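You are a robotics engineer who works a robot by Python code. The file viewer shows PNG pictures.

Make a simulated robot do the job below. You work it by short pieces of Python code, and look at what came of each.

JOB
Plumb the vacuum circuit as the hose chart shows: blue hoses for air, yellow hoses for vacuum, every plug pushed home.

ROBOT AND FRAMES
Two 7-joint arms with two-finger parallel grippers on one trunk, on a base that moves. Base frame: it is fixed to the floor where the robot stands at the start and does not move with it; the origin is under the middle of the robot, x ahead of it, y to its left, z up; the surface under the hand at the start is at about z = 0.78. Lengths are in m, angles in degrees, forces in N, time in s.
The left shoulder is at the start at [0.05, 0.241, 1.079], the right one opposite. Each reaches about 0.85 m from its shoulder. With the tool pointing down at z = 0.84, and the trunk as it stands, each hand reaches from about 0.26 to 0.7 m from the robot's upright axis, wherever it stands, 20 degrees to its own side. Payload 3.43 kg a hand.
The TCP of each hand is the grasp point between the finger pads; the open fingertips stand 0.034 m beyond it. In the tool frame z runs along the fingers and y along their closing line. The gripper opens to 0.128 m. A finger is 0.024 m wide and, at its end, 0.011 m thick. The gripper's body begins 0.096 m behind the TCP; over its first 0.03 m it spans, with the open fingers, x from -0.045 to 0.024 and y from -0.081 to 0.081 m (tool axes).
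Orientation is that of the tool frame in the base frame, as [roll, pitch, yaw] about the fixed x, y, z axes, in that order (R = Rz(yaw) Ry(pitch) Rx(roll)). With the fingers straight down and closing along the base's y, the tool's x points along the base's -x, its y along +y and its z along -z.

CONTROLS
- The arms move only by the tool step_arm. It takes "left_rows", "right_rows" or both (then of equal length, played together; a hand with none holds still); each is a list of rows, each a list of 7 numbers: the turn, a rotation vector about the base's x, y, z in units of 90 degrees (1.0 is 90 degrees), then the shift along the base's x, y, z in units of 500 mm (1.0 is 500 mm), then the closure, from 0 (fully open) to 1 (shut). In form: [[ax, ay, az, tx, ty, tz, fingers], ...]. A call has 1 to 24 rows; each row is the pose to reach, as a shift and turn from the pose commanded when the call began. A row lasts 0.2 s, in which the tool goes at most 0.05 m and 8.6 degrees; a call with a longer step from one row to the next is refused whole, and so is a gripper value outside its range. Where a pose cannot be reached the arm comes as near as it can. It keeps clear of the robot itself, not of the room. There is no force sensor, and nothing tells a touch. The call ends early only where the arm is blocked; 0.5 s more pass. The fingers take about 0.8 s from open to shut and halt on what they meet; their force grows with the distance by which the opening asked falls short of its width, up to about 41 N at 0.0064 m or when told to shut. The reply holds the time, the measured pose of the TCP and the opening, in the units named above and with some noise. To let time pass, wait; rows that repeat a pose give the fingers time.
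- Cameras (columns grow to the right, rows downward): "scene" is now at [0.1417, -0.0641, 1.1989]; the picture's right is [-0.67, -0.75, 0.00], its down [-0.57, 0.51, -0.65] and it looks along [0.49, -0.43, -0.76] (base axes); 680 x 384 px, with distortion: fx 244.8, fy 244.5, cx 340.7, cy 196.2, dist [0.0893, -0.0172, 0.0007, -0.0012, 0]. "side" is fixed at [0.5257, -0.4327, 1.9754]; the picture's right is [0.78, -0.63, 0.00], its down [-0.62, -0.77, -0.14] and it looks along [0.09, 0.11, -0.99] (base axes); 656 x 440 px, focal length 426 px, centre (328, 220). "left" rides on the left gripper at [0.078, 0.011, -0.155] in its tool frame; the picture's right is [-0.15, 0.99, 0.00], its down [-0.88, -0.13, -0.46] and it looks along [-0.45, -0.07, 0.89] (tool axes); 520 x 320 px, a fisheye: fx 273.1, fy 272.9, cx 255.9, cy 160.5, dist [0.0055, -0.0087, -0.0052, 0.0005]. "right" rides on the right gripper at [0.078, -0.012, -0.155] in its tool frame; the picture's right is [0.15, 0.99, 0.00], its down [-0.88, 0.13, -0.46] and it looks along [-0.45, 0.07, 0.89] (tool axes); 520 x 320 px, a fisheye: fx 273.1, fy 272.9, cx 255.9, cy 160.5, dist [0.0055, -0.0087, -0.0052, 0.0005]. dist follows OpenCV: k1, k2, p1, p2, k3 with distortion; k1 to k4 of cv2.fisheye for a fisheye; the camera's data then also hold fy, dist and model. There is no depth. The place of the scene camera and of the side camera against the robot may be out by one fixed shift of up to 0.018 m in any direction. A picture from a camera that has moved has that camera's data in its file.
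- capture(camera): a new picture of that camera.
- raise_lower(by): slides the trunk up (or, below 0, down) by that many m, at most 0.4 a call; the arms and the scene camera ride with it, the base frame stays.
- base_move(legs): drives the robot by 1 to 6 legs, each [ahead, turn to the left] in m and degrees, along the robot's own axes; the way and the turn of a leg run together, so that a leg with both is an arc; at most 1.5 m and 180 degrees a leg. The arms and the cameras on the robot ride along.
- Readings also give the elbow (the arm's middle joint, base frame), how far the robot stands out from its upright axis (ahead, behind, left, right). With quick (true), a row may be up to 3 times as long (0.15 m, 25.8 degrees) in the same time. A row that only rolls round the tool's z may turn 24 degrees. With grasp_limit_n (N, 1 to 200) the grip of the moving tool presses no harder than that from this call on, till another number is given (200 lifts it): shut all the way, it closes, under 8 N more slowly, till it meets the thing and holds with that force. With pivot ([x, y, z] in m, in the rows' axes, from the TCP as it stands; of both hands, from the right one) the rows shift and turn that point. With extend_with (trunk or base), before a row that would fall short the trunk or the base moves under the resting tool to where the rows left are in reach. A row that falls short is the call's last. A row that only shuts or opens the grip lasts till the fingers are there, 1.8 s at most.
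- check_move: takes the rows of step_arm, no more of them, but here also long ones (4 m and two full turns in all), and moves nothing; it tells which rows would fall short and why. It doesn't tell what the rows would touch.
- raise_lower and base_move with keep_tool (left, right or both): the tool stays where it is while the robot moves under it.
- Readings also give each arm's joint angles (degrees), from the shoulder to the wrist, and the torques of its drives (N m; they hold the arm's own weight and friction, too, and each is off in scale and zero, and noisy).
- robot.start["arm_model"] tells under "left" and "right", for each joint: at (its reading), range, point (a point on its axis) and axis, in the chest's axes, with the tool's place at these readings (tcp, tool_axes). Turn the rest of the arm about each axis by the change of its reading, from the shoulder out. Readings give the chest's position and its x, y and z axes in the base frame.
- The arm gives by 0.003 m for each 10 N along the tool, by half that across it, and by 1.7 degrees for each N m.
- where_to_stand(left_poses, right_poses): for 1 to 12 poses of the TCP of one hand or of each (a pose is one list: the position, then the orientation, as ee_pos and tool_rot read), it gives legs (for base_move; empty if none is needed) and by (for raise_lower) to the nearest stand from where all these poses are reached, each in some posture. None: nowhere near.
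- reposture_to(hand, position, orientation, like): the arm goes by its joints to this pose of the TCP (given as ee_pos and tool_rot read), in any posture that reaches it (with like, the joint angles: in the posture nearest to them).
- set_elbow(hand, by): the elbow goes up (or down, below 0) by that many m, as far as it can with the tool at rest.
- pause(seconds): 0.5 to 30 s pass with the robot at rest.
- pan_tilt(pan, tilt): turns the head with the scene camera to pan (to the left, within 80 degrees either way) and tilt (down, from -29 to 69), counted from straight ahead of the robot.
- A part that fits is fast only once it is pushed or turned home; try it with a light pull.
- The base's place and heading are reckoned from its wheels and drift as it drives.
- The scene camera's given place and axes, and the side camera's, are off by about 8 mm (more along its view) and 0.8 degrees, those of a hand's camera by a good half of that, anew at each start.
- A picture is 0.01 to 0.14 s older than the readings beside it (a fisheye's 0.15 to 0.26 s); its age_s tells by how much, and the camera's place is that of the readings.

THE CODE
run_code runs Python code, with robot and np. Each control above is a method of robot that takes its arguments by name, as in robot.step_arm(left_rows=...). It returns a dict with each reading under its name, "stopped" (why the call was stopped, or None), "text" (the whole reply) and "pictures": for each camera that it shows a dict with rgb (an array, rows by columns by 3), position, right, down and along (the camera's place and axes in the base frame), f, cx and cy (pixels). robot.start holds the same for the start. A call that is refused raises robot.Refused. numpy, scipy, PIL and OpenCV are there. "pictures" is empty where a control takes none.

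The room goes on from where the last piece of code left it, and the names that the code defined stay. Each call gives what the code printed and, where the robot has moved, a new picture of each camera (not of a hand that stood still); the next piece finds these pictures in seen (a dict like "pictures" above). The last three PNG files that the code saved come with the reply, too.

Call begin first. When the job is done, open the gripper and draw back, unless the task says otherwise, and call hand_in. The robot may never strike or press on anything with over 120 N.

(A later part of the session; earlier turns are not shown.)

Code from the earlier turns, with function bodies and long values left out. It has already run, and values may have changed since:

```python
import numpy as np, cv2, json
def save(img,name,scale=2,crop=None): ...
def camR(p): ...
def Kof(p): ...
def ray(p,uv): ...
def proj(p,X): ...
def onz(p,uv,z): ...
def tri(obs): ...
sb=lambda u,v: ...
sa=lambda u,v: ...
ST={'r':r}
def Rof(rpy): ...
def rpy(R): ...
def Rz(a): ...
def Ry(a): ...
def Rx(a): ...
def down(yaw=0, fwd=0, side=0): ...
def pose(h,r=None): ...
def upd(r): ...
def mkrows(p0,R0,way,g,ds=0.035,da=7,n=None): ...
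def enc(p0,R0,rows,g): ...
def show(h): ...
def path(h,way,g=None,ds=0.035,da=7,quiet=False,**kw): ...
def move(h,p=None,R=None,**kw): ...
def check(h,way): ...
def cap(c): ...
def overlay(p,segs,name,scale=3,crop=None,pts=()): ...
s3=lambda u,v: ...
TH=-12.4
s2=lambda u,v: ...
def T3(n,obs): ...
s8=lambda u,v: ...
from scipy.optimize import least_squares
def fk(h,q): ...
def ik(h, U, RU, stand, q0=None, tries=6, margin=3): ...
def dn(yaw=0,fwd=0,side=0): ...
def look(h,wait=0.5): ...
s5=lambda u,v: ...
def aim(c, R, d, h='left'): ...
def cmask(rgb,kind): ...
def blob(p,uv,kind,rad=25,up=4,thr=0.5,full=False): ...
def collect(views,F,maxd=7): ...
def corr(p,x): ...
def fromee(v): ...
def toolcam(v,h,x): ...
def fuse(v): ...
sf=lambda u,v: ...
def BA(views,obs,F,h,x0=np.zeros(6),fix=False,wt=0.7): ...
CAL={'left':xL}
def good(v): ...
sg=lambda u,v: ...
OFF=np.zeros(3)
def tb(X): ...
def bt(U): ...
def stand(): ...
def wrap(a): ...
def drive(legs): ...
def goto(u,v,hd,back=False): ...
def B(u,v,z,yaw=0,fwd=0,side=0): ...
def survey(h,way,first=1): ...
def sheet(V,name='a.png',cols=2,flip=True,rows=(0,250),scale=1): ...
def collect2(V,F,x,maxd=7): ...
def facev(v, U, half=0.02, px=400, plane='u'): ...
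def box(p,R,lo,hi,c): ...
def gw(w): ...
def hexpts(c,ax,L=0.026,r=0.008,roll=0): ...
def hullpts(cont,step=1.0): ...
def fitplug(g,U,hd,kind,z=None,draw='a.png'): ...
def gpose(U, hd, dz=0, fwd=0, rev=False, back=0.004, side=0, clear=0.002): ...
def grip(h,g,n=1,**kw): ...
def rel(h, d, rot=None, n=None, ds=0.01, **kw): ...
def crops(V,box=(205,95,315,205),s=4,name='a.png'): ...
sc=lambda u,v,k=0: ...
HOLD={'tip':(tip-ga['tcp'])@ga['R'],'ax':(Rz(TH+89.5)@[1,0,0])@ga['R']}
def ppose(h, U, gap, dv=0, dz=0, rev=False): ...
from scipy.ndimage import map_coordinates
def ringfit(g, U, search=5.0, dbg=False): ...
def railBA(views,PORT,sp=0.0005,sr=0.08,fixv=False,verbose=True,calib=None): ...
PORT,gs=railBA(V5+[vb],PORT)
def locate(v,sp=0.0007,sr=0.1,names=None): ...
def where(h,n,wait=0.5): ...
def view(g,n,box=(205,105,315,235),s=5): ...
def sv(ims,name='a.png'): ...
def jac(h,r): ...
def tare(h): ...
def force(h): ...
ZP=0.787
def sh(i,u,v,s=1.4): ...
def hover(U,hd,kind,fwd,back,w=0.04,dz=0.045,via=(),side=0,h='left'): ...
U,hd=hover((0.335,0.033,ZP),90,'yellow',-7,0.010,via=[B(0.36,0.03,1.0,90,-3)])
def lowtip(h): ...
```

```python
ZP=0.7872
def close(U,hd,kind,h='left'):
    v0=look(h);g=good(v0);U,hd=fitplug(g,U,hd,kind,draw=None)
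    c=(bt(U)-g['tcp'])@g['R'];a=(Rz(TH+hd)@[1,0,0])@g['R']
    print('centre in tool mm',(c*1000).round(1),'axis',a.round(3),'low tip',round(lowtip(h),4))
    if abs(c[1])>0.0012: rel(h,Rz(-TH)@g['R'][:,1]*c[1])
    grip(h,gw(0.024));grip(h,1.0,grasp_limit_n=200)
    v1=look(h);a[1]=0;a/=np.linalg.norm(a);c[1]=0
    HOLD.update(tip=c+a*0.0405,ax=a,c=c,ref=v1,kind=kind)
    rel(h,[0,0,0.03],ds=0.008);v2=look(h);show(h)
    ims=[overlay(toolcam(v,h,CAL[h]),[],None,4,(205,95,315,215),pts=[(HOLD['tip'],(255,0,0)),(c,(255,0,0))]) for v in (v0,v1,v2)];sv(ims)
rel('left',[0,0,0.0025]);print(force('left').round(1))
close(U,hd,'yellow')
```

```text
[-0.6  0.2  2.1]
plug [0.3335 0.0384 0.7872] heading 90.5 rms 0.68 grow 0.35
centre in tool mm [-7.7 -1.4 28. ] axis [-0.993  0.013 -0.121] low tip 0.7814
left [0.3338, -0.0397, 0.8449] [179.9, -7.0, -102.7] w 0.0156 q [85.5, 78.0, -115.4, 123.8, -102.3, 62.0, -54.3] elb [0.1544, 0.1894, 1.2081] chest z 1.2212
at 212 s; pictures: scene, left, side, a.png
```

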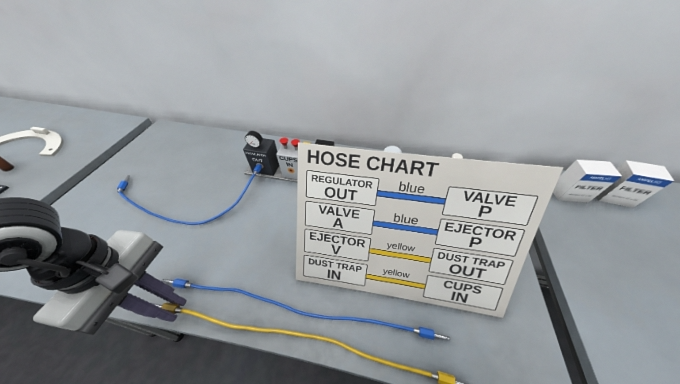

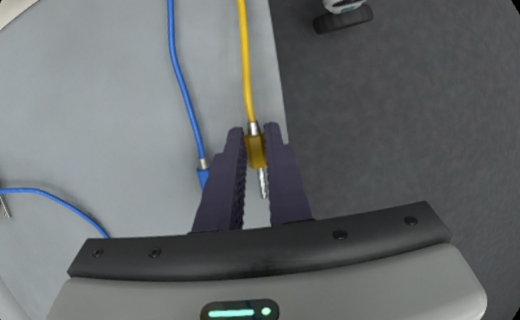

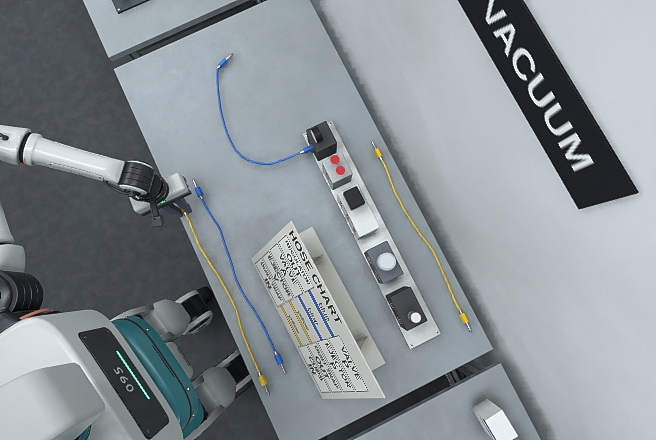

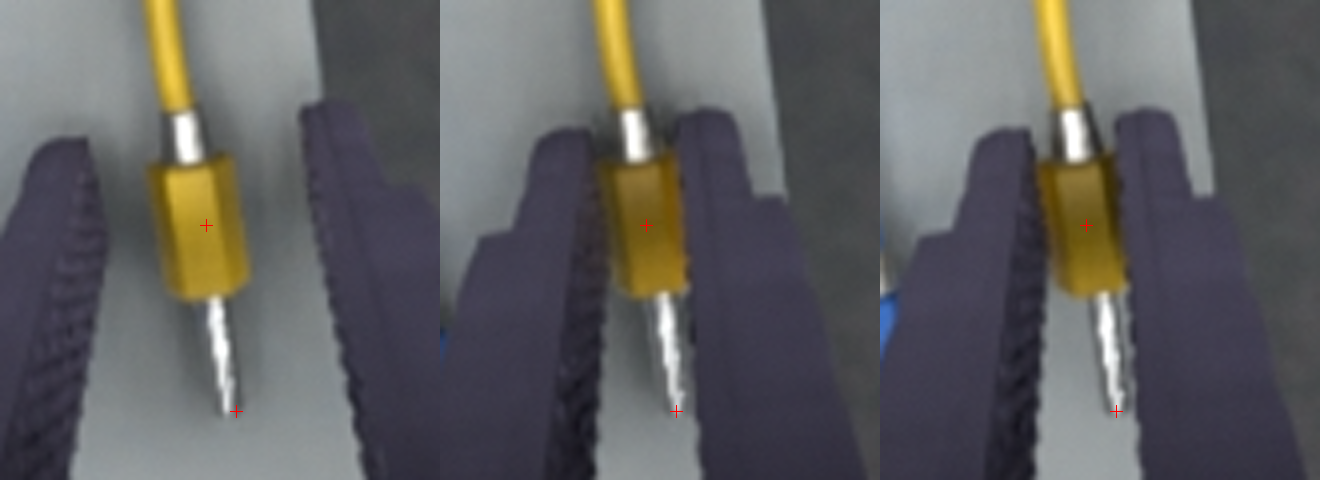

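```python
way=[B(0.345,0.04,1.0,90,0),B(0.35,0.04,1.2,80,20),B(0.38,0.04,1.33,55,35),B(0.44,0.03,1.41,30,45)]
r=check('left',way)
if 'every row' in r['text']:
    path('left',way,ds=0.02,da=4); robot.pan_tilt(pan=25,tilt=40); vb=look('left',1.5)
```

```text
every row is in reach
left [0.4356, -0.0627, 1.4104] [-180.0, 45.2, -162.6] w 0.0156 q [157.4, 49.8, -100.3, 102.7, -81.6, 104.8, -115.9] elb [0.1566, 0.1117, 1.4196] chest z 1.2236
at 223 s; pictures: scene, left, side
```

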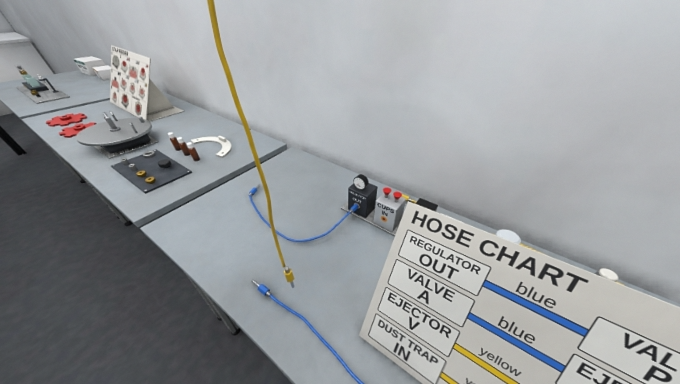

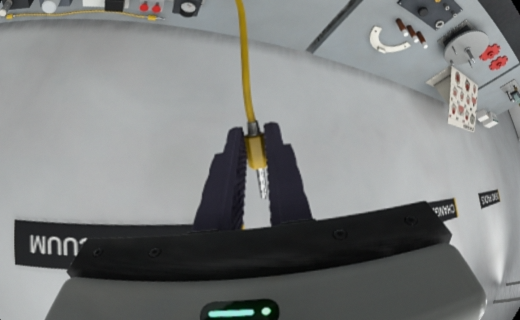

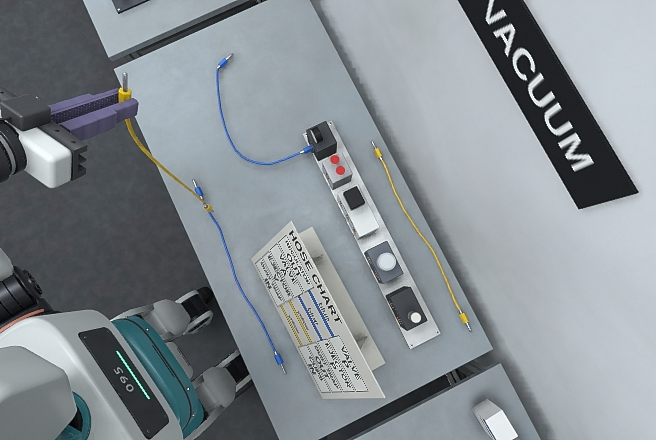

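```python
way=[B(0.60,0.0,1.41,25,45)]
r=check('left',way)
if 'every row' in r['text']:
    path('left',way,ds=0.012,da=4)
    r=upd(robot.base_move(legs=[[0,-46.0],[0.02,0]],keep_tool='left'));print(stand());show('left')
    robot.pan_tilt(pan=50,tilt=40); vb=look('left',1.0)
```

```text
every row is in reach
left [0.5874, -0.1295, 1.4089] [179.7, 45.2, -167.3] w 0.0156 q [142.1, 30.9, -102.3, 76.0, -88.6, 90.7, -125.8] elb [0.2433, 0.027, 1.4402] chest z 1.2229
[  0.089   -0.3403 -14.2   ]
left [0.5873, -0.1311, 1.4112] [179.9, 45.1, -167.5] w 0.0156 q [160.3, 59.4, -109.1, 95.6, -96.5, 111.6, -121.7] elb [0.3341, 0.0469, 1.383] chest z 1.2225
at 237 s; pictures: scene, right, left, side
```

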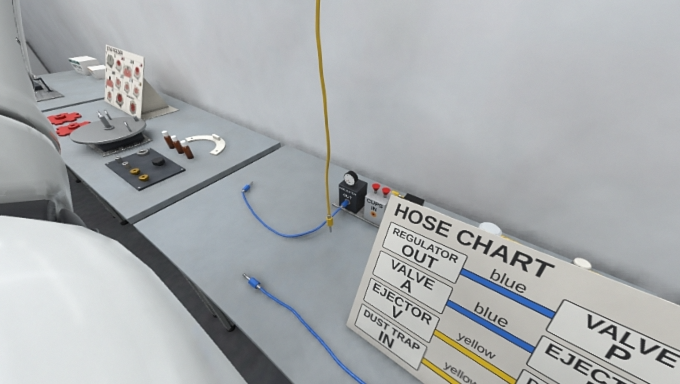

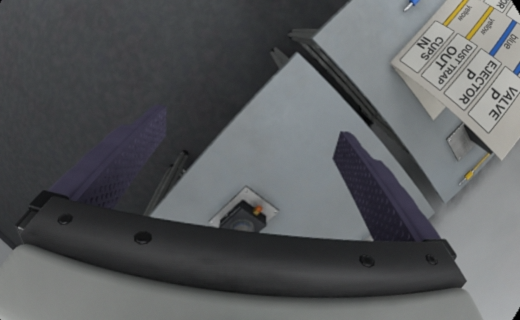

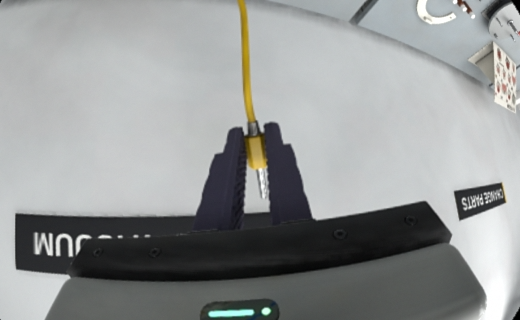

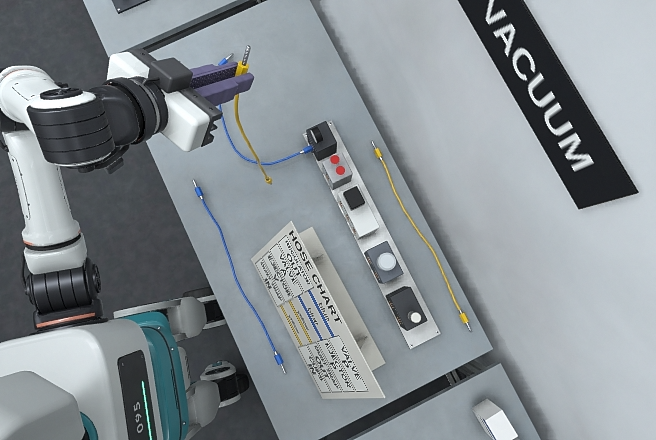

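```python
way=[B(0.68,-0.02,1.38,20,45),B(0.69,-0.04,1.32,15,45),B(0.71,-0.15,1.26,5,40)]
r=check('left',way)
if 'every row' in r['text']:
    path('left',way,ds=0.012,da=4)
    r=upd(robot.base_move(legs=[[0,-21.0],[0.02,0]],keep_tool='left'));print(stand());show('left')
    robot.pan_tilt(pan=40,tilt=42); vb=look('left',1.0)
```

```text
every row is in reach
left [0.6614, -0.3004, 1.2607] [-180.0, 40.0, 172.5] w 0.0156 q [136.8, 52.0, -111.7, 98.4, -95.5, 83.1, -118.5] elb [0.3997, -0.0098, 1.3698] chest z 1.223
[  0.1022  -0.3463 -35.1   ]
left [0.6615, -0.2992, 1.2604] [-180.0, 40.0, 172.5] w 0.0156 q [153.1, 85.8, -108.8, 116.6, -105.0, 110.9, -122.2] elb [0.4793, -0.0456, 1.2562] chest z 1.2214
at 250 s; pictures: scene, right, left, side
```

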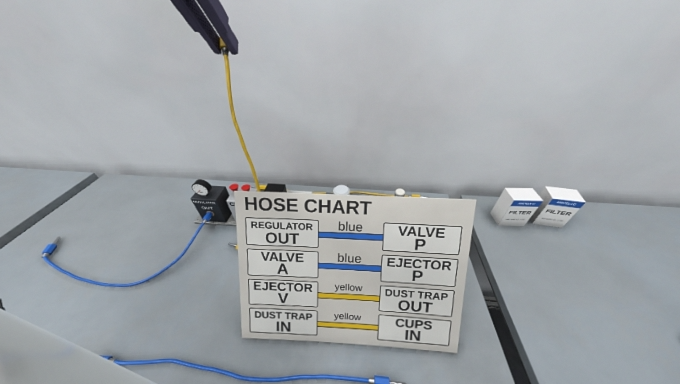

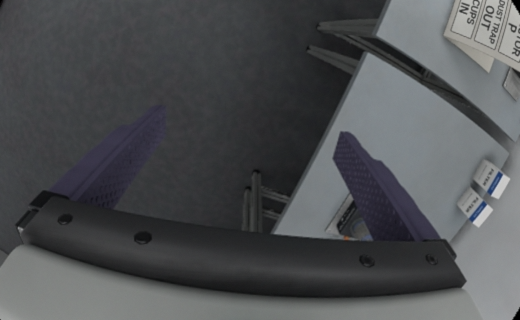

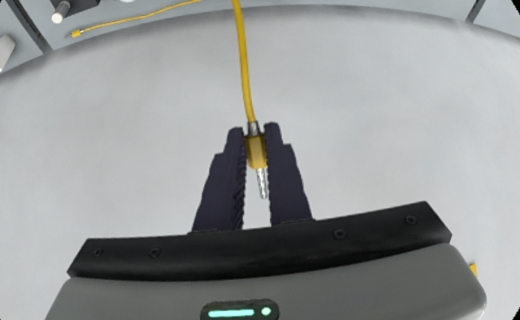

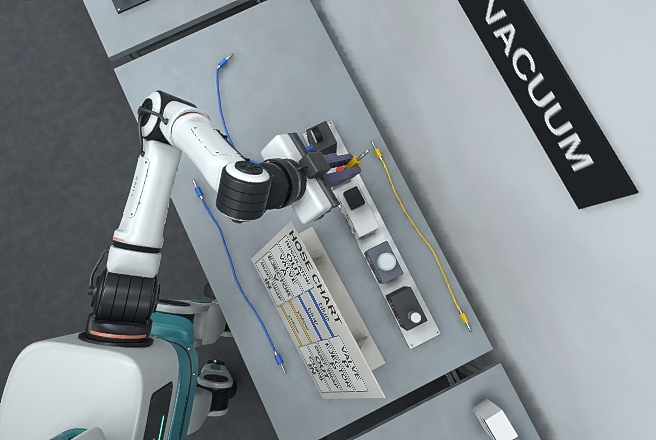

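```python
VA=[]
way=[B(0.70,-0.28,1.16,-3,25),B(0.68,-0.36,1.10,-5,15),B(0.68,-0.44,1.06,-5,10),B(0.69,-0.47,0.99,-5,5)]
r=check('left',way)
if 'every row' in r['text']:
    for w in way[:3]:
        move('left',*w,ds=0.012,da=4);VA.append(look('left'))
    sheet(VA,cols=1,scale=1.5,flip=False,rows=(0,240))
```

```text
every row is in reach
left [0.6244, -0.4238, 1.158] [-179.9, 24.9, 165.0] w 0.0156 q [136.8, 71.0, -115.3, 114.2, -92.7, 94.2, -109.1] elb [0.5076, -0.1049, 1.3036] chest z 1.2233
left [0.5863, -0.498, 1.1003] [180.0, 15.1, 162.3] w 0.0156 q [127.4, 56.9, -117.0, 107.3, -84.7, 85.5, -104.1] elb [0.5234, -0.1772, 1.3242] chest z 1.2204
left [0.5702, -0.5779, 1.0602] [179.9, 9.9, 162.4] w 0.0156 q [116.9, 42.2, -114.8, 93.6, -80.4, 80.9, -103.0] elb [0.5311, -0.2673, 1.3255] chest z 1.2204
at 259 s; pictures: scene, left, side, a.png
```

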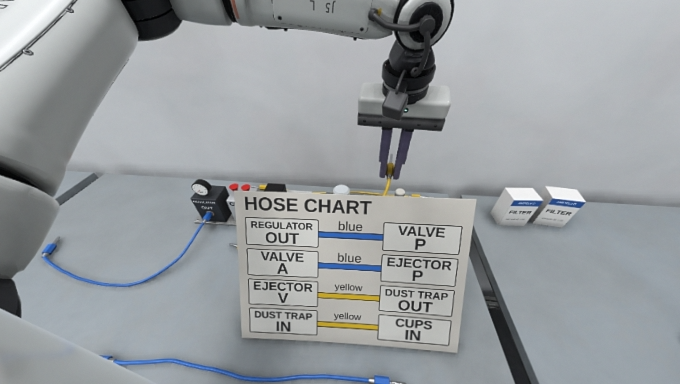

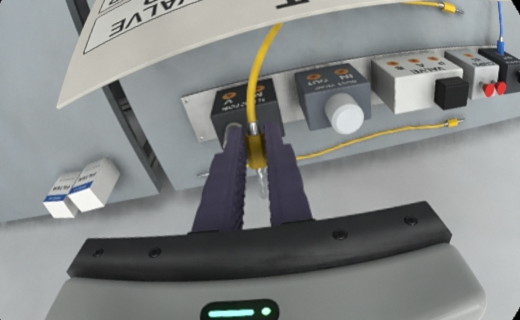

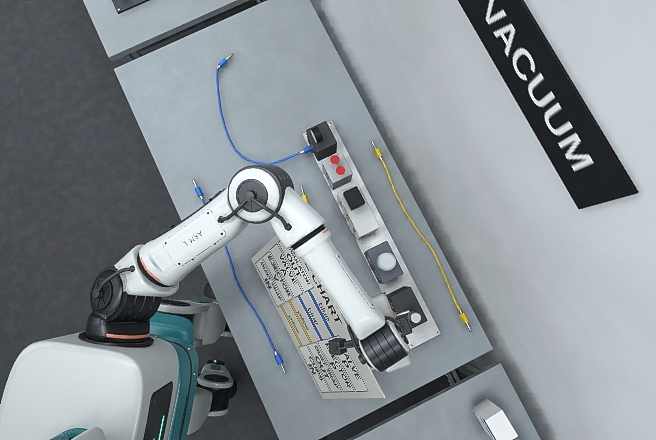

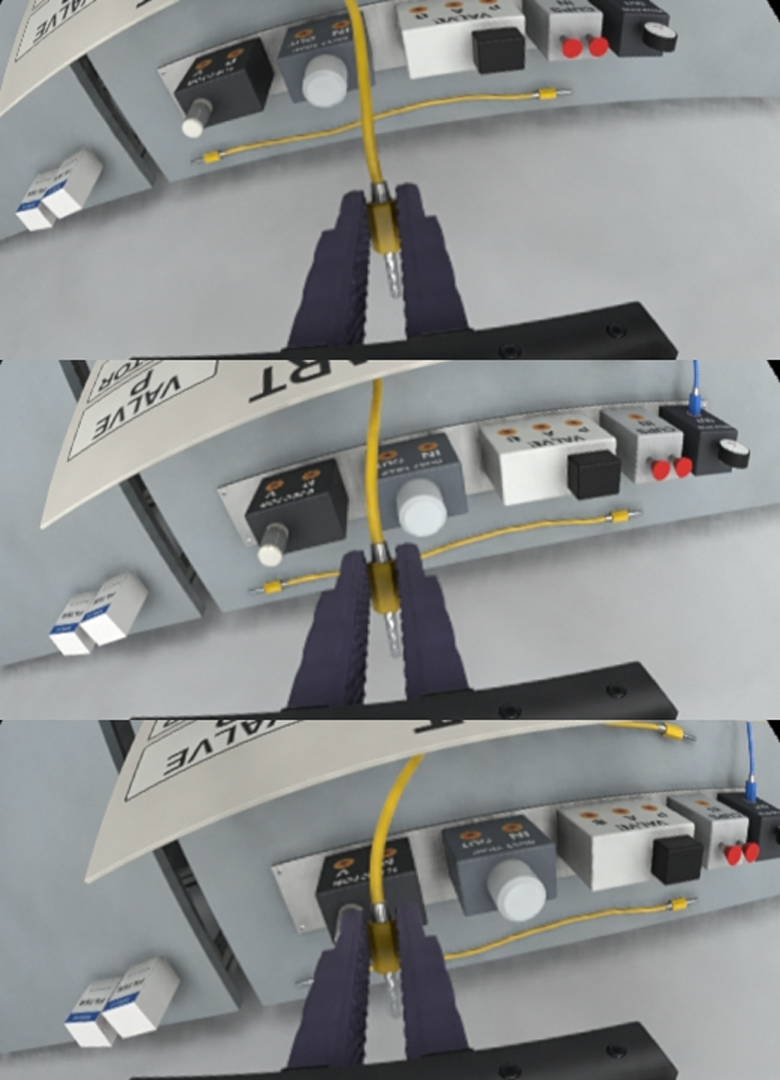

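```python
gA=[good(v) for v in VA]
def s15(i,u,v): return (gA[i],np.array([(u+.5)/1.5-.5,(v+.5)/1.5-.5-240*i]))
for n,o in [('eV',[(0,202,65),(1,272,485),(2,344,864)]),('eP',[(0,235,54),(1,312,473)]),('dO',[(0,304,36),(2,471,834)]),('dI',[(0,339,24),(1,428,447),(2,514,828)]),('vB',[(0,420,10),(1,508,431),(2,590,815)]),('vA',[(1,543,426),(2,620,811)]),('vP',[(1,576,422),(2,649,808)]),('cups',[(1,640,415),(2,708,802)])]:
    X,e=tri([s15(*a) for a in o]);print(n,tb(X),((tb(X)-PORT[n])*1000).round(1),np.abs(e).max())
T3('chart TR',[s15(1,41,527),s15(2,86,882)])
T3('valve top back R',[s15(0,409,78),s15(1,501,505),s15(2,595,891)])
T3('dust top front L',[s15(1,463,462),s15(2,549,848)])
T3('free plug',[s15(2,674,733),(cap('side'),(304,196))])
for i,pts in [(0,[(0,113),(100,43),(185,0)]),(1,[(41,527),(150,467),(250,421),(350,386),(440,361)]),(2,[(86,882),(200,828),(300,790),(400,760),(500,738),(600,721)])]:
    print([tb(onz(*s15(i,*q),1.044))[:2].round(3).tolist() for q in pts])
```

```text
eV [ 0.7283 -0.4891  0.8221] [ 2.4  4.1 -1.8] 0.7
eP [ 0.7257 -0.4401  0.8285] [-0.3  9.1  4.7] 1.0
dO [ 0.7307 -0.3573  0.8194] [ 4.4  4.3 -4.4] 1.7
dI [ 0.7267 -0.3138  0.827 ] [0.4 2.3 3.2] 0.4
vB [ 0.731  -0.2222  0.8156] [ 4.5  6.7 -8.2] 0.8
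vA [ 0.7354 -0.1757  0.8029] [  8.8  13.5 -20.9] 0.1
vP [ 0.7368 -0.132   0.8006] [ 10.1  17.5 -23.2] 0.0
cups [ 0.7241 -0.0591  0.8297] [-2.8  6.1  5.9] 0.0
chart TR [ 0.6092 -0.5928  1.0302] [array([0.1, 0.1]), array([-0.1, -0.1])]
valve top back R [ 0.7826 -0.2517  0.8825] [array([-0.9, -0. ]), array([1.7, 0.2]), array([-0.8, -0.2])]
dust top front L [ 0.7517 -0.2797  0.8319] [array([0.2, 0.9]), array([-0.2, -0.9])]
free plug [ 0.6505 -0.0681  0.7711] [array([ 0.1, -0.5]), array([ 0.4, -0.1])]
[[0.606, -0.565], [0.603, -0.435], [0.602, -0.368]]
[[0.606, -0.576], [0.604, -0.468], [0.602, -0.405], [0.6, -0.354], [0.597, -0.312]]
[[0.607, -0.579], [0.605, -0.504], [0.604, -0.457], [0.602, -0.416], [0.601, -0.376], [0.597, -0.33]]
at 259 s; pictures: none, as the robot has not moved
```

```python
OFF=OFF+Rz(TH)@np.array([0.0015,0.0045,0])
def ppose(n,gap,dv=0,dz=0,tilt=0,yaw=0):
    a=np.array(HOLD['ax']).copy();a[1]=0;a/=np.linalg.norm(a);y=np.array([0,1.,0])
    R=Rz(TH+yaw)@Ry(tilt)@np.array([a,y,np.cross(a,y)])
    return bt(PORT[n]+[-gap,dv,dz])-R@HOLD['tip'],R
def surf(lo,hi,st=0.004):
    ax=[np.linspace(a,b,max(2,int((b-a)/st)+1)) for a,b in zip(lo,hi)];Q=np.stack(np.meshgrid(*ax,indexing='ij'),-1).reshape(-1,3)
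    return Q[((Q==lo)|(Q==hi)).any(1)]
def handpts(w):
    fz=np.linspace(-0.096,0.034,40);fw=0.012+0.003*(0.034-fz)/0.13
    fing=np.array([[sx*b,sy*(w/2+t),z] for z,b in zip(fz,fw) for sx in(-1,1) for sy in(-1,1) for t in (0,0.011 if z>0.005 else 0.015)])
    return {'cam':surf((0.064,-0.012,-0.20),(0.099,0.034,-0.158)),'body':np.vstack([surf((-0.045,-0.068,-0.126),(0.024,0.068,-0.096)),surf((-0.06,-0.025,-0.16),(0.03,0.025,-0.11))]),'fing':fing}
DEV={'reg':((0.727,-0.003,0.78),(0.785,0.062,0.882)),'gauge':((0.735,0.008,0.88),(0.76,0.05,0.925)),'cups':((0.727,-0.093,0.78),(0.785,-0.037,0.882)),'cupsT':((0.74,-0.093,0.88),(0.77,-0.037,0.912)),
 'valve':((0.727,-0.25,0.78),(0.785,-0.128,0.882)),'sol':((0.735,-0.185,0.88),(0.785,-0.135,0.905)),'dust':((0.727,-0.381,0.78),(0.785,-0.297,0.882)),'dustT':((0.735,-0.36,0.88),(0.78,-0.318,0.915)),
 'ej':((0.727,-0.513,0.78),(0.785,-0.429,0.882)),'sil':((0.744,-0.497,0.88),(0.765,-0.475,0.922)),'wall':((0.953,-2,0),(1.2,2,2))}
def dchart(Q):
    v=np.clip(Q[:,1],-0.59,-0.163);ut=0.589+(-0.165-v)*0.045;a=np.c_[ut-0.148,v,v*0+0.78];b=np.c_[ut,v,v*0+1.045]
    t=np.clip(((Q-a)*(b-a)).sum(1)/((b-a)**2).sum(1),0,1);return np.linalg.norm(Q-a-t[:,None]*(b-a),axis=1).min()
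def clear(p,R,w=0.016,lim=0.03):
    out={}
    for k,H in handpts(w).items():
        Q=tb(p+H@R.T);d={'chart':dchart(Q)}
        for n,(lo,hi) in DEV.items(): d[n]=np.linalg.norm(np.maximum(0,np.maximum(np.array(lo)-Q,Q-hi)),axis=1).min()
        out.update({k+'-'+n:round(x*1000,1) for n,x in d.items() if x<lim})
    return {k:float(x) for k,x in out.items()}
for a in [(0.012,0,0.12,8),(0.010,0,0.07,10),(0.008,0,0.03,10),(0.006,0,0,8),(0.003,0,0,6),(0,0,0,5),(-0.01,0,0,2.5),(-0.018,0,0,0),(-0.0275,0,0,0)]:
    print(a,clear(*ppose('eV',*a)))
check('left',[ppose('eV',*a) for a in [(0.012,0,0.12,8),(0.010,0,0.07,10),(0.008,0,0.03,10),(0.006,0,0,8),(0,0,0,5),(-0.035,0,0,0)]])
```

```text
(0.012, 0, 0.12, 8) {}
(0.01, 0, 0.07, 10) {}
(0.008, 0, 0.03, 10) {}
(0.006, 0, 0, 8) {'cam-chart': 21.9, 'body-sil': 17.7, 'fing-ej': 26.2}
(0.003, 0, 0, 6) {'cam-chart': 18.3, 'body-sil': 18.6, 'fing-ej': 25.3}
(0, 0, 0, 5) {'cam-chart': 17.9, 'body-sil': 19.0, 'fing-ej': 23.4}
(-0.01, 0, 0, 2.5) {'cam-chart': 19.3, 'body-sil': 19.8, 'fing-ej': 16.0, 'fing-sil': 25.3}
(-0.018, 0, 0, 0) {'cam-chart': 18.5, 'body-sil': 20.5, 'fing-ej': 10.6, 'fing-sil': 21.6}
(-0.0275, 0, 0, 0) {'cam-chart': 27.9, 'body-sil': 20.5, 'fing-ej': 1.4, 'fing-sil': 12.2}
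every row is in reach
at 259 s; pictures: scene, side
```

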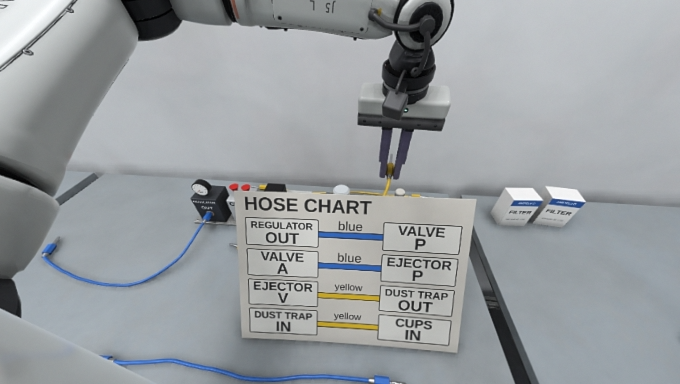

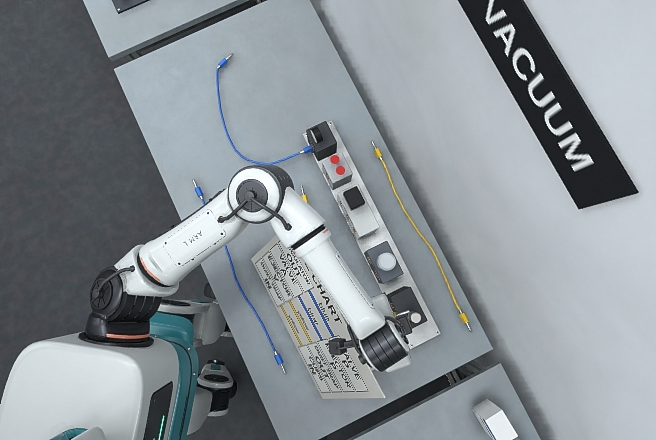

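```python
way=[ppose('eV',0.015,0.03,0.13,3,-8),ppose('eV',0.015,0.025,0.08,6,-8),ppose('eV',0.015,0.02,0.05,8,-5)]
for w in way: print(clear(*w))
r=check('left',way)
VB=[]
if 'every row' in r['text']:
    move('left',*way[0],ds=0.01,da=3,quiet=True)
    for w in way[1:]:
        move('left',*w,ds=0.008,da=3);VB.append(look('left'))
    sv([overlay(good(VB[-1]),[],None,2.5,(0,0,520,240),pts=[(bt(PORT[n]),(0,255,0)) for n in PORT])])
```

```text
{}
{}
{}
every row is in reach
left [0.5568, -0.5913, 0.9371] [179.8, -12.9, 159.8] w 0.0156 q [96.6, 33.3, -113.0, 68.2, -66.2, 81.3, -123.2] elb [0.5322, -0.3306, 1.2459] chest z 1.2203
left [0.5568, -0.5991, 0.9079] [-179.8, -15.0, 162.5] w 0.0156 q [92.6, 30.6, -113.6, 62.0, -63.9, 79.6, -124.6] elb [0.5292, -0.3431, 1.2231] chest z 1.2224
at 265 s; pictures: scene, left, side, a.png
```

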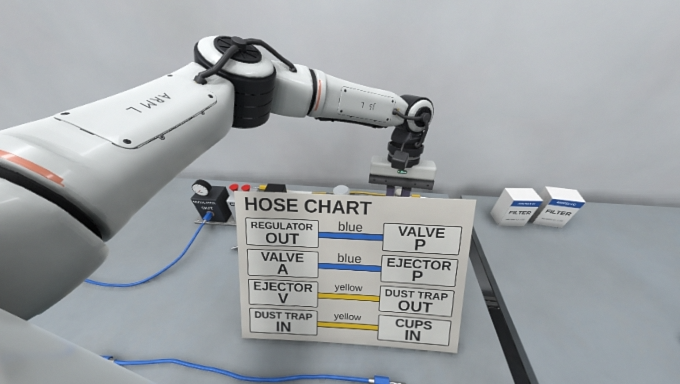

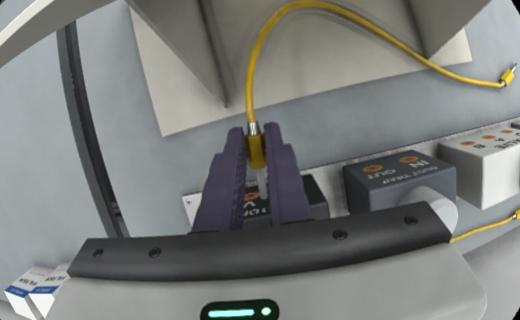

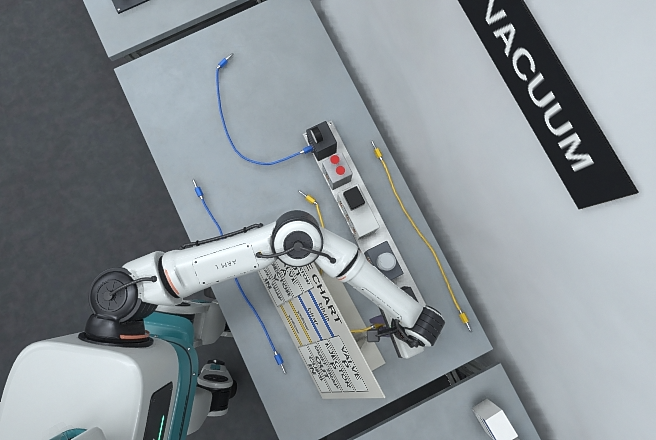

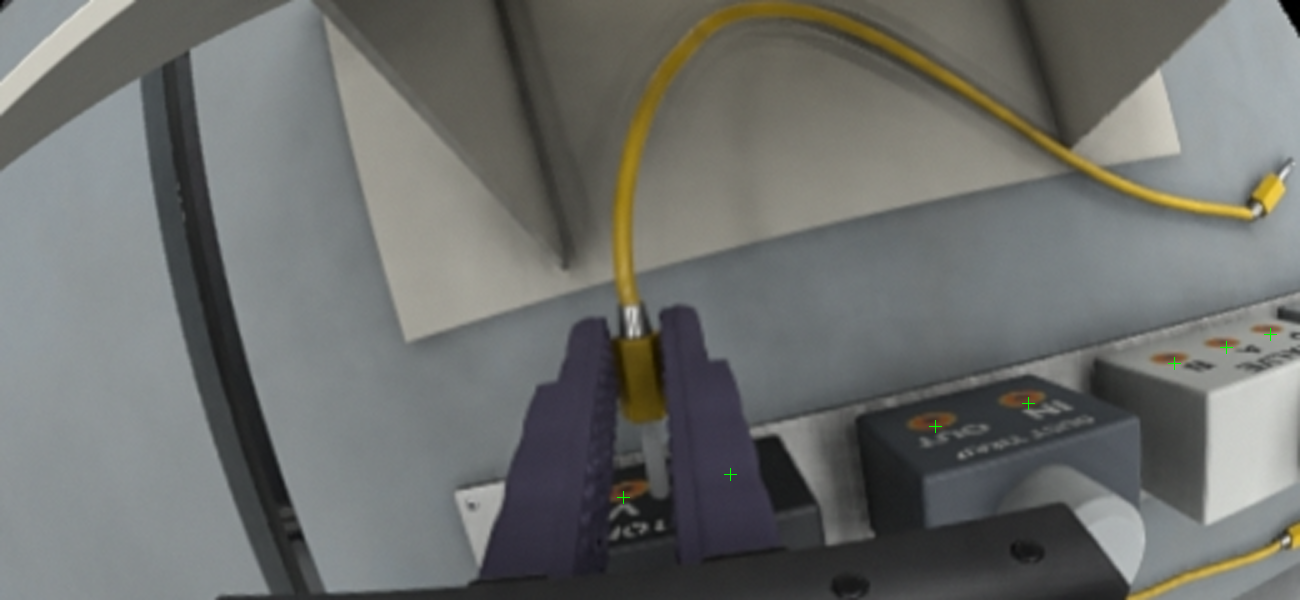

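```python
MINSV=0.2
def ringfit(g,U,search=4.0):
    X=bt(U);uv0=proj(g,X);H,W=g['rgb'].shape[:2]
    if (X-g['position'])@g['along']<0.05 or not(8<uv0[0]<W-8 and 8<uv0[1]<H-8): return None
    ev,ez=Rz(TH)@[0,1,0],np.array([0,0,1.])
    A=np.array([proj(g,X+ev*1e-3)-uv0,proj(g,X+ez*1e-3)-uv0]).T
    smin=np.linalg.svd(A)[1][1]
    if smin<MINSV: return None
    a=g['rgb'].astype(float);ch=a[...,0]-a[...,2]
    RO=min(18,max(14,11+1.5/smin))
    s=np.arange(-18,18.01,0.6);p,q=np.meshgrid(s,s);rr=np.hypot(p,q);m=rr<RO;p,q,rr=p[m],q[m],rr[m]
    off=(A@np.array([p,q]))
    sam=lambda c,I:map_coordinates(I,[c[1]+off[1],c[0]+off[0]],order=1,mode='nearest')
    ring=(rr>5)&(rr<9);out=rr>RO-2;hole=rr<2.5
    best=None
    for dx in np.arange(-search,search+.1,1):
        for dy in np.arange(-search,search+.1,1):
            v=sam(uv0+[dx,dy],ch);sc_=v[ring].mean()-0.7*np.maximum(v[out],0).mean()-0.3*v[hole].mean()
            if best is None or sc_>best[0]: best=(sc_,uv0+[dx,dy])
    c=best[1];v=sam(c,ch);lev=np.percentile(v[ring],75)
    if lev<25: return None
    for it in range(8):
        v=sam(c,ch);bg=np.median(v[out]);w=np.clip((v-bg)/(lev-bg)-0.12,0,0.45);w[rr<6]=0.45
        d=np.array([(w*p).sum(),(w*q).sum()])/w.sum();c=c+A@d*1.2
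    v=sam(c,ch);ang=np.arctan2(q,p);T=np.arange(16)*np.pi/8
    sect=np.array([v[(rr>5)&(rr<10)&(np.cos(ang-t)>0.92)].mean() for t in T])-bg
    if sect.min()<0.4*sect.max() or np.abs(sect-np.roll(sect,8)).max()>0.3*sect.max(): return None
    if np.percentile(v[out],97)-bg>0.4*(lev-bg): return None
    return c
way=[ppose('eV',0.012,0.062,0.025,7,-2),ppose('eV',0.010,0.0,0.012,7,0)]
for w in way: print(clear(*w))
for w in way:
    move('left',*w,ds=0.008,da=3,quiet=True);VB.append(look('left'))
PN,gs=railBA(VB+VA[1:],PORT)
sv([overlay(gs[k],[],None,3,(180,100,420,230),pts=[(bt(PN[n]),(0,255,0)) for n in PN]) for k in (2,3)])
```

```text
{'cam-chart': 20.1}
{'cam-chart': 12.9}
rms 0.06 n 26 slope deg 0.11 shift mm [-0.4  0.1 -2.9]
{'reg': ([0.7265, 0.0294, 0.8209], 0), 'cups': ([0.7263, -0.065, 0.8209], 0), 'vP': ([0.7262, -0.1491, 0.8209], 2), 'vA': ([0.7261, -0.1892, 0.8209], 2), 'vB': ([0.726, -0.2294, 0.8209], 6), 'dI': ([0.7258, -0.3177, 0.8209], 6), 'dO': ([0.7258, -0.3619, 0.8209], 5), 'eP': ([0.7256, -0.4478, 0.8209], 2), 'eV': ([0.7255, -0.4917, 0.8209], 3)}
view shifts mm [[-0.1, 0.1, 0.1], [-0.4, 0.6, -1.0], [0.3, -0.1, 0.2], [-0.3, 0.2, 0.0], [-0.0, -0.4, -0.2], [0.6, -0.6, 0.2]]
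at 269 s; pictures: scene, left, side, a.png
```

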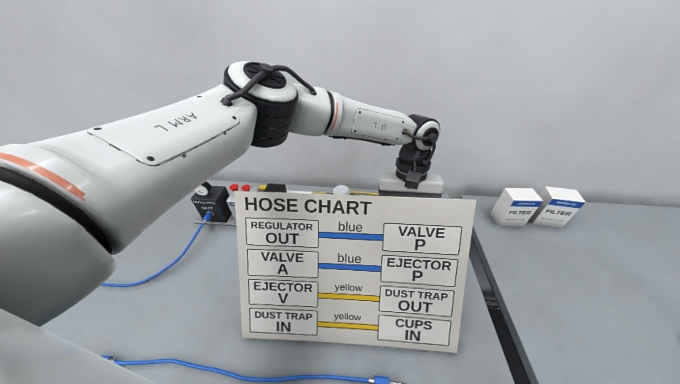

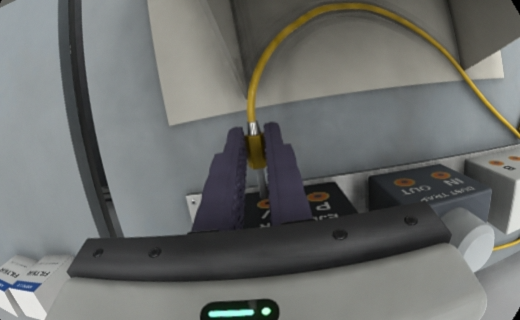

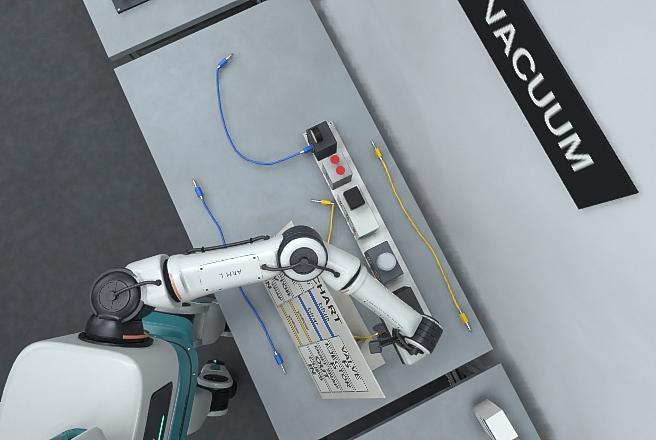

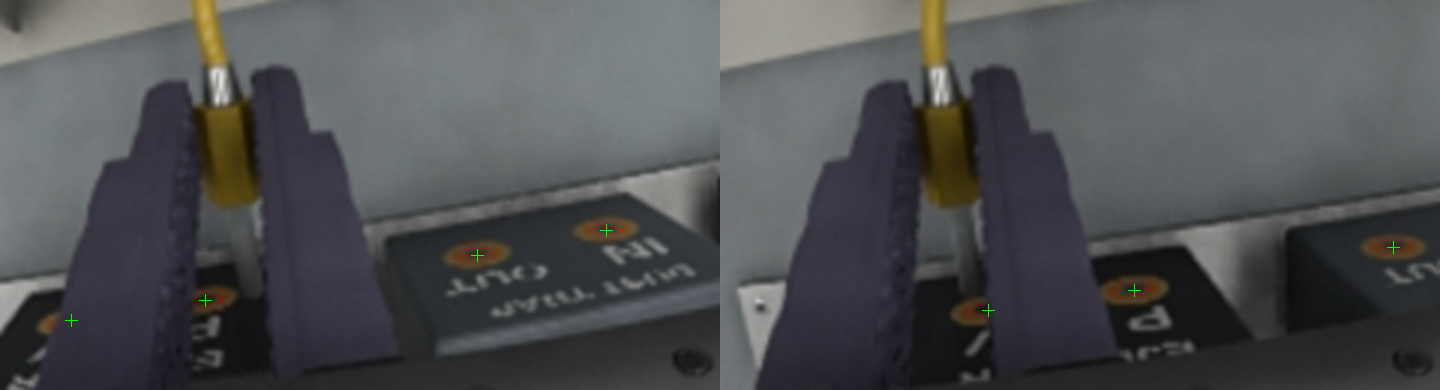

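```python
def railBA(views,PORT,sp=0.0006,sr=0.08,sz=0.02,sv_=0.003,verbose=True):
    gs=[good(v) for v in views];names=list(PORT);obs=[]
    for i,g in enumerate(gs):
        for n in names:
            c=ringfit(g,PORT[n])
            if c is not None: obs.append((i,n,c))
    Q0=np.array([PORT[n] for n in names]);N=len(names)
    def ports(z): return Q0+np.c_[z[0]+z[1]*(Q0[:,1]+0.2),z[3]+z[4:4+N],np.full(N,z[2])]
    def f(z):
        Q=bt(ports(z));D=z[4+N:].reshape(-1,6);vs=[corr(g,d) for g,d in zip(gs,D)]
        return np.r_[np.concatenate([proj(vs[i],Q[names.index(n)])-c for i,n,c in obs])/0.15,(D/([sp]*3+[np.radians(sr)]*3)).ravel(),z[4:4+N]/sv_,z[:4]/[0.02,0.01,sz,0.02]]
    s=least_squares(f,np.zeros(4+N+6*len(gs)),x_scale=0.001)
    res=s.fun[:2*len(obs)].reshape(-1,2)*0.15;Q=ports(s.x)
    if verbose:
        print('rms',np.sqrt(np.mean(res**2)).round(2),'cost',round(s.cost,1),'n',len(obs),'slope deg',np.degrees(s.x[1]).round(2),'shift mm',(s.x[[0,3,2]]*1000).round(1),'sd',(np.sqrt(np.diag(np.linalg.inv(s.jac.T@s.jac)))[[0,3,2]]*1000).round(1))
        print({n:(Q[k].round(4).tolist(),sum(o[1]==n for o in obs)) for k,n in enumerate(names)})
    return dict(zip(names,Q)),[corr(g,d) for g,d in zip(gs,s.x[4+N:].reshape(-1,6))]
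_=railBA(VB+VA[1:],PORT)
PN,gs=railBA(VB+VA[1:],PORT,sz=0.0002)
PORT=PN
move('left',*ppose('eV',0.004,0,0,6),ds=0.005,da=2,quiet=True)
g,t,a=where('left','eV');tare('left')
def zoom(g,n,s=10):
    u,w=proj(g,g['tcp']+g['R']@HOLD['tip']).round().astype(int)
    return np.clip(view(g,n,(u-18,w-24,u+14,w+16),s).astype(float)*1.6,0,255).astype(np.uint8)
sv([zoom(g,'eV')])
```

```text
rms 0.05 cost 11.3 n 26 slope deg -0.02 shift mm [-0.4  0.1 -3.1] sd [0.5 1.2 1. ]
{'reg': ([0.7266, 0.0294, 0.8208], 0), 'cups': ([0.7264, -0.065, 0.8208], 0), 'vP': ([0.7262, -0.1491, 0.8208], 2), 'vA': ([0.7262, -0.1892, 0.8208], 2), 'vB': ([0.7261, -0.2293, 0.8208], 6), 'dI': ([0.7259, -0.3177, 0.8208], 6), 'dO': ([0.7258, -0.3619, 0.8208], 5), 'eP': ([0.7257, -0.4479, 0.8208], 2), 'eV': ([0.7256, -0.4918, 0.8208], 3)}
rms 0.06 cost 15.5 n 26 slope deg -0.02 shift mm [-1.4 -0.9 -0.1] sd [0.4 1.2 0.2]
{'reg': ([0.7256, 0.0284, 0.8237], 0), 'cups': ([0.7254, -0.066, 0.8237], 0), 'vP': ([0.7252, -0.1516, 0.8237], 2), 'vA': ([0.7251, -0.1913, 0.8237], 2), 'vB': ([0.7251, -0.2311, 0.8237], 6), 'dI': ([0.7249, -0.3187, 0.8237], 6), 'dO': ([0.7248, -0.3625, 0.8237], 5), 'eP': ([0.7246, -0.4477, 0.8237], 2), 'eV': ([0.7246, -0.4913, 0.8237], 3)}
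tip-port mm [-2.7 -0.8  0. ] by readings [-3.9 -1.1  0. ] axis yaw,pitch [-0.2 -6.2] w 0.0156 ['vB', 'dI', 'eP']
at 271 s; pictures: scene, left, side, a.png
```

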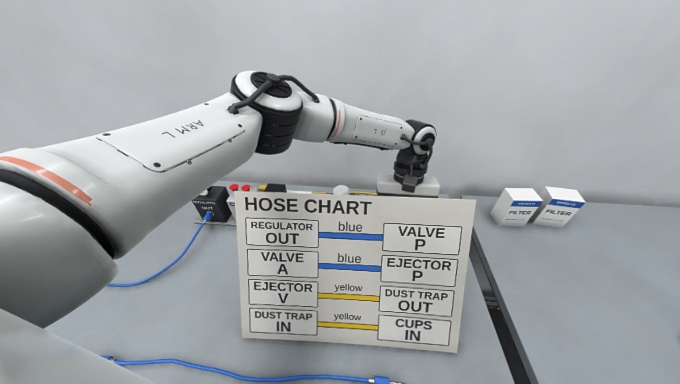

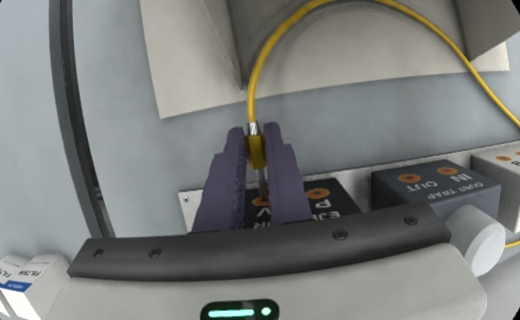

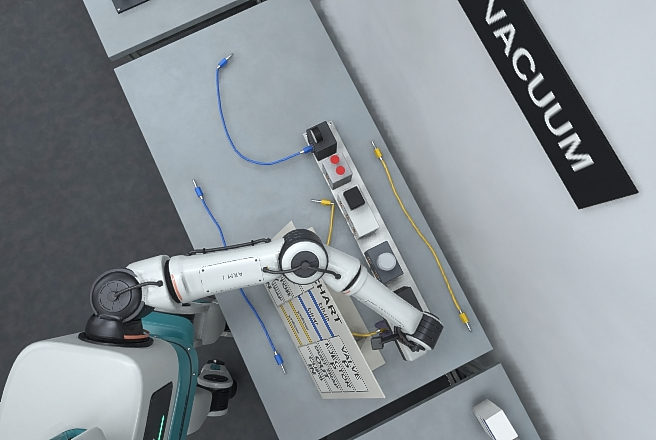

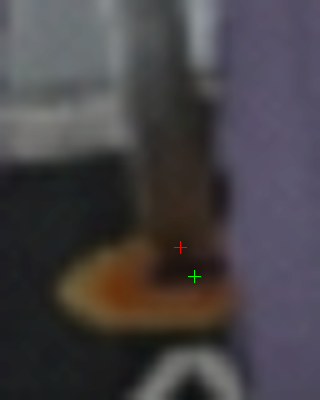

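```python
rel('left',[0,0.0009,0]);ims=[]
for i in range(5):
    rel('left',[0.002,0,0]);g,t,a=where('left','eV');F=force('left');print('   F',F.round(1));ims.append(zoom(g,'eV',8))
    if F[0]>4 or t[0]>0.005: break
sv(ims)
```

```text
tip-port mm [-0.8  0.4 -0.1] by readings [-1.1  1.2 -1.1] axis yaw,pitch [-0.2 -6.3] w 0.0156 ['vB', 'dI', 'dO', 'eP']
   F [ 0.  -0.  -0.4]
tip-port mm [1.  0.1 0.8] by readings [0.4 0.6 0.9] axis yaw,pitch [-0.3 -6.2] w 0.0156 ['vB', 'dI', 'dO', 'eP']
   F [ 0.7  1.1 -0.6]
tip-port mm [ 3.1 -0.1  0.8] by readings [2.8 0.6 0.4] axis yaw,pitch [ 0.1 -6.3] w 0.0156 ['vB', 'dI', 'dO', 'eP']
   F [ 0.3  2.2 -0.2]
tip-port mm [ 4.  -0.1  0.7] by readings [ 3.9 -0.6  1. ] axis yaw,pitch [-0.1 -6.5] w 0.0156 ['vB', 'dI', 'dO', 'eP']
   F [ 1.4  2.8 -0.3]
tip-port mm [ 5.6 -0.1  0.5] by readings [5.1 0.2 0.3] axis yaw,pitch [-0.1 -6.5] w 0.0156 ['vB', 'dI', 'dO', 'eP']
   F [2.  3.2 0. ]
at 276 s; pictures: scene, left, side, a.png
```

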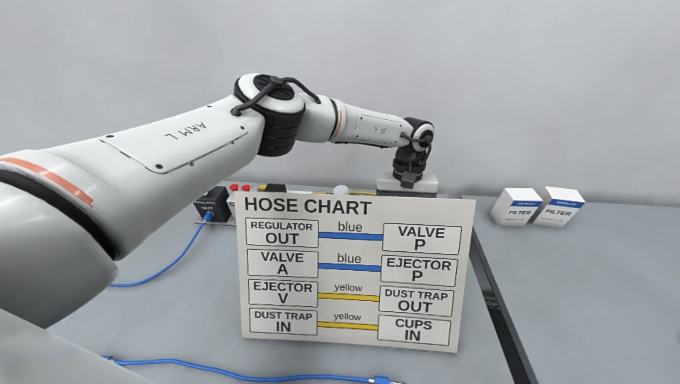

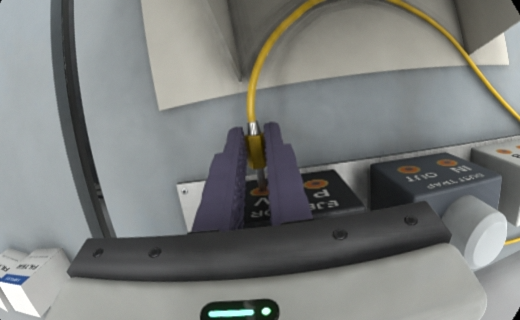

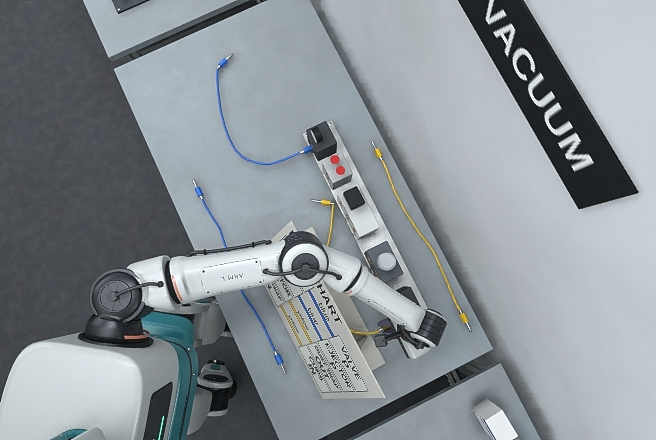

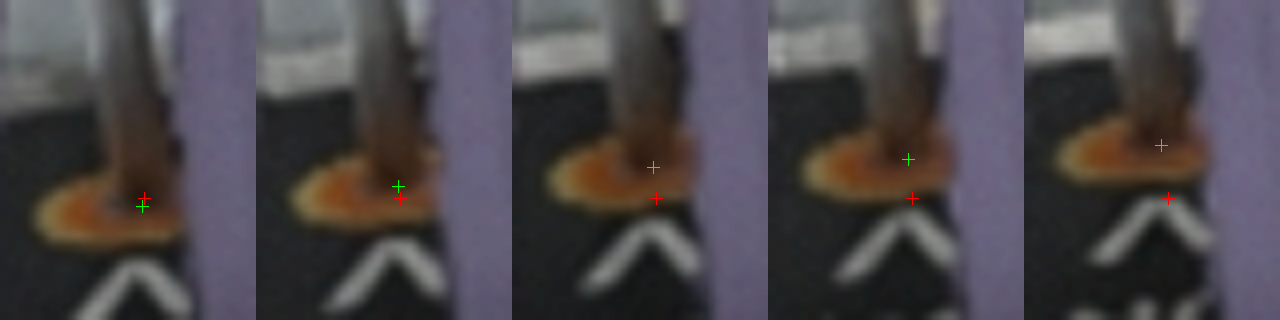

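```python
def piv(n,h='left'): return [float(x) for x in bt(PORT[n])-pose(h)[0]]
def drivein(n,t,a,h='left',Fmax=20):
    F=force(h);last=t[0]
    for i in range(20):
        pitch=-np.degrees(a[2]);want=max(0,(0.016-t[0]-0.003)/0.016*6)
        d=min(2.2,max(0,pitch-want+(0.3 if want==0 and pitch>0.6 else 0))) if t[0]<0.024 else 0
        corr_=[0,-np.clip(F[1]/4000,-0.0006,0.0006) if abs(F[1])>1.5 else 0,-np.clip(F[2]/8000,-0.0005,0.0005) if abs(F[2])>3.5 else 0]
        rel(h,np.array([0.003,0,0])+corr_,rot=[0,-d,0],n=2,pivot=piv(n,h))
        v=look(h);g,used=locate(v);t=tb(g['tcp']+g['R']@HOLD['tip'])-PORT[n];a=Rz(-TH)@g['R']@HOLD['ax'];F=force(h)
        print('tip',(t*1000).round(1),'yaw,pitch',np.degrees(a[1:]).round(1),'F',F.round(1),'w',v['w'],len(used))
        if np.linalg.norm(F)>Fmax or ST['r'].get('stopped'): break
    return g,t,a
g,t,a=drivein('eV',t,a)
sv([np.clip(view(g,'eV',(215,110,305,215),6)*1.5,0,255).astype(np.uint8),np.clip(overlay(HOLD['ref'],[],None,6,(215,110,305,215))*1.5,0,255).astype(np.uint8)])
```

```text
tip [ 7.8 -0.2  0.4] yaw,pitch [-0.3 -4.3] F [ 4.8  0.8 -2.4] w 0.0156 4
tip [10.1 -0.3  1.1] yaw,pitch [-0.2 -2.3] F [ 5.9  1.1 -1.4] w 0.0156 3
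tip [15.5 -0.1  0.6] yaw,pitch [-0.1 -0.6] F [2.2 2.8 0. ] w 0.0156 4
tip [16.4 -0.2  0.6] yaw,pitch [-0.2 -0.1] F [ 5.4  1.2 -1. ] w 0.0156 4
tip [17.5 -0.2  0.7] yaw,pitch [-0.2 -0.3] F [ 8.7  0.7 -3.5] w 0.0156 4
tip [18.1 -0.2  0.8] yaw,pitch [-0.1 -0.3] F [11.2  0.8 -2.3] w 0.0156 3
tip [22.9 -0.2  0.7] yaw,pitch [-0.1 -0.1] F [ 9.1  1.2 -1.6] w 0.0156 4
tip [25.6 -0.2  0.7] yaw,pitch [-0.1 -0.1] F [ 9.2  1.4 -2. ] w 0.0156 3
tip [28.4 -0.1  0.4] yaw,pitch [-0.1 -0.3] F [10.5  1.3 -1.5] w 0.0156 4
tip [28.3 -0.2  0.7] yaw,pitch [-0.2 -0. ] F [14.7  0.9 -2.2] w 0.0156 4
tip [28.4 -0.2  0.5] yaw,pitch [-0.  -0.3] F [20.2 -1.6 -3.3] w 0.0156 4
at 290 s; pictures: scene, left, side, a.png
```

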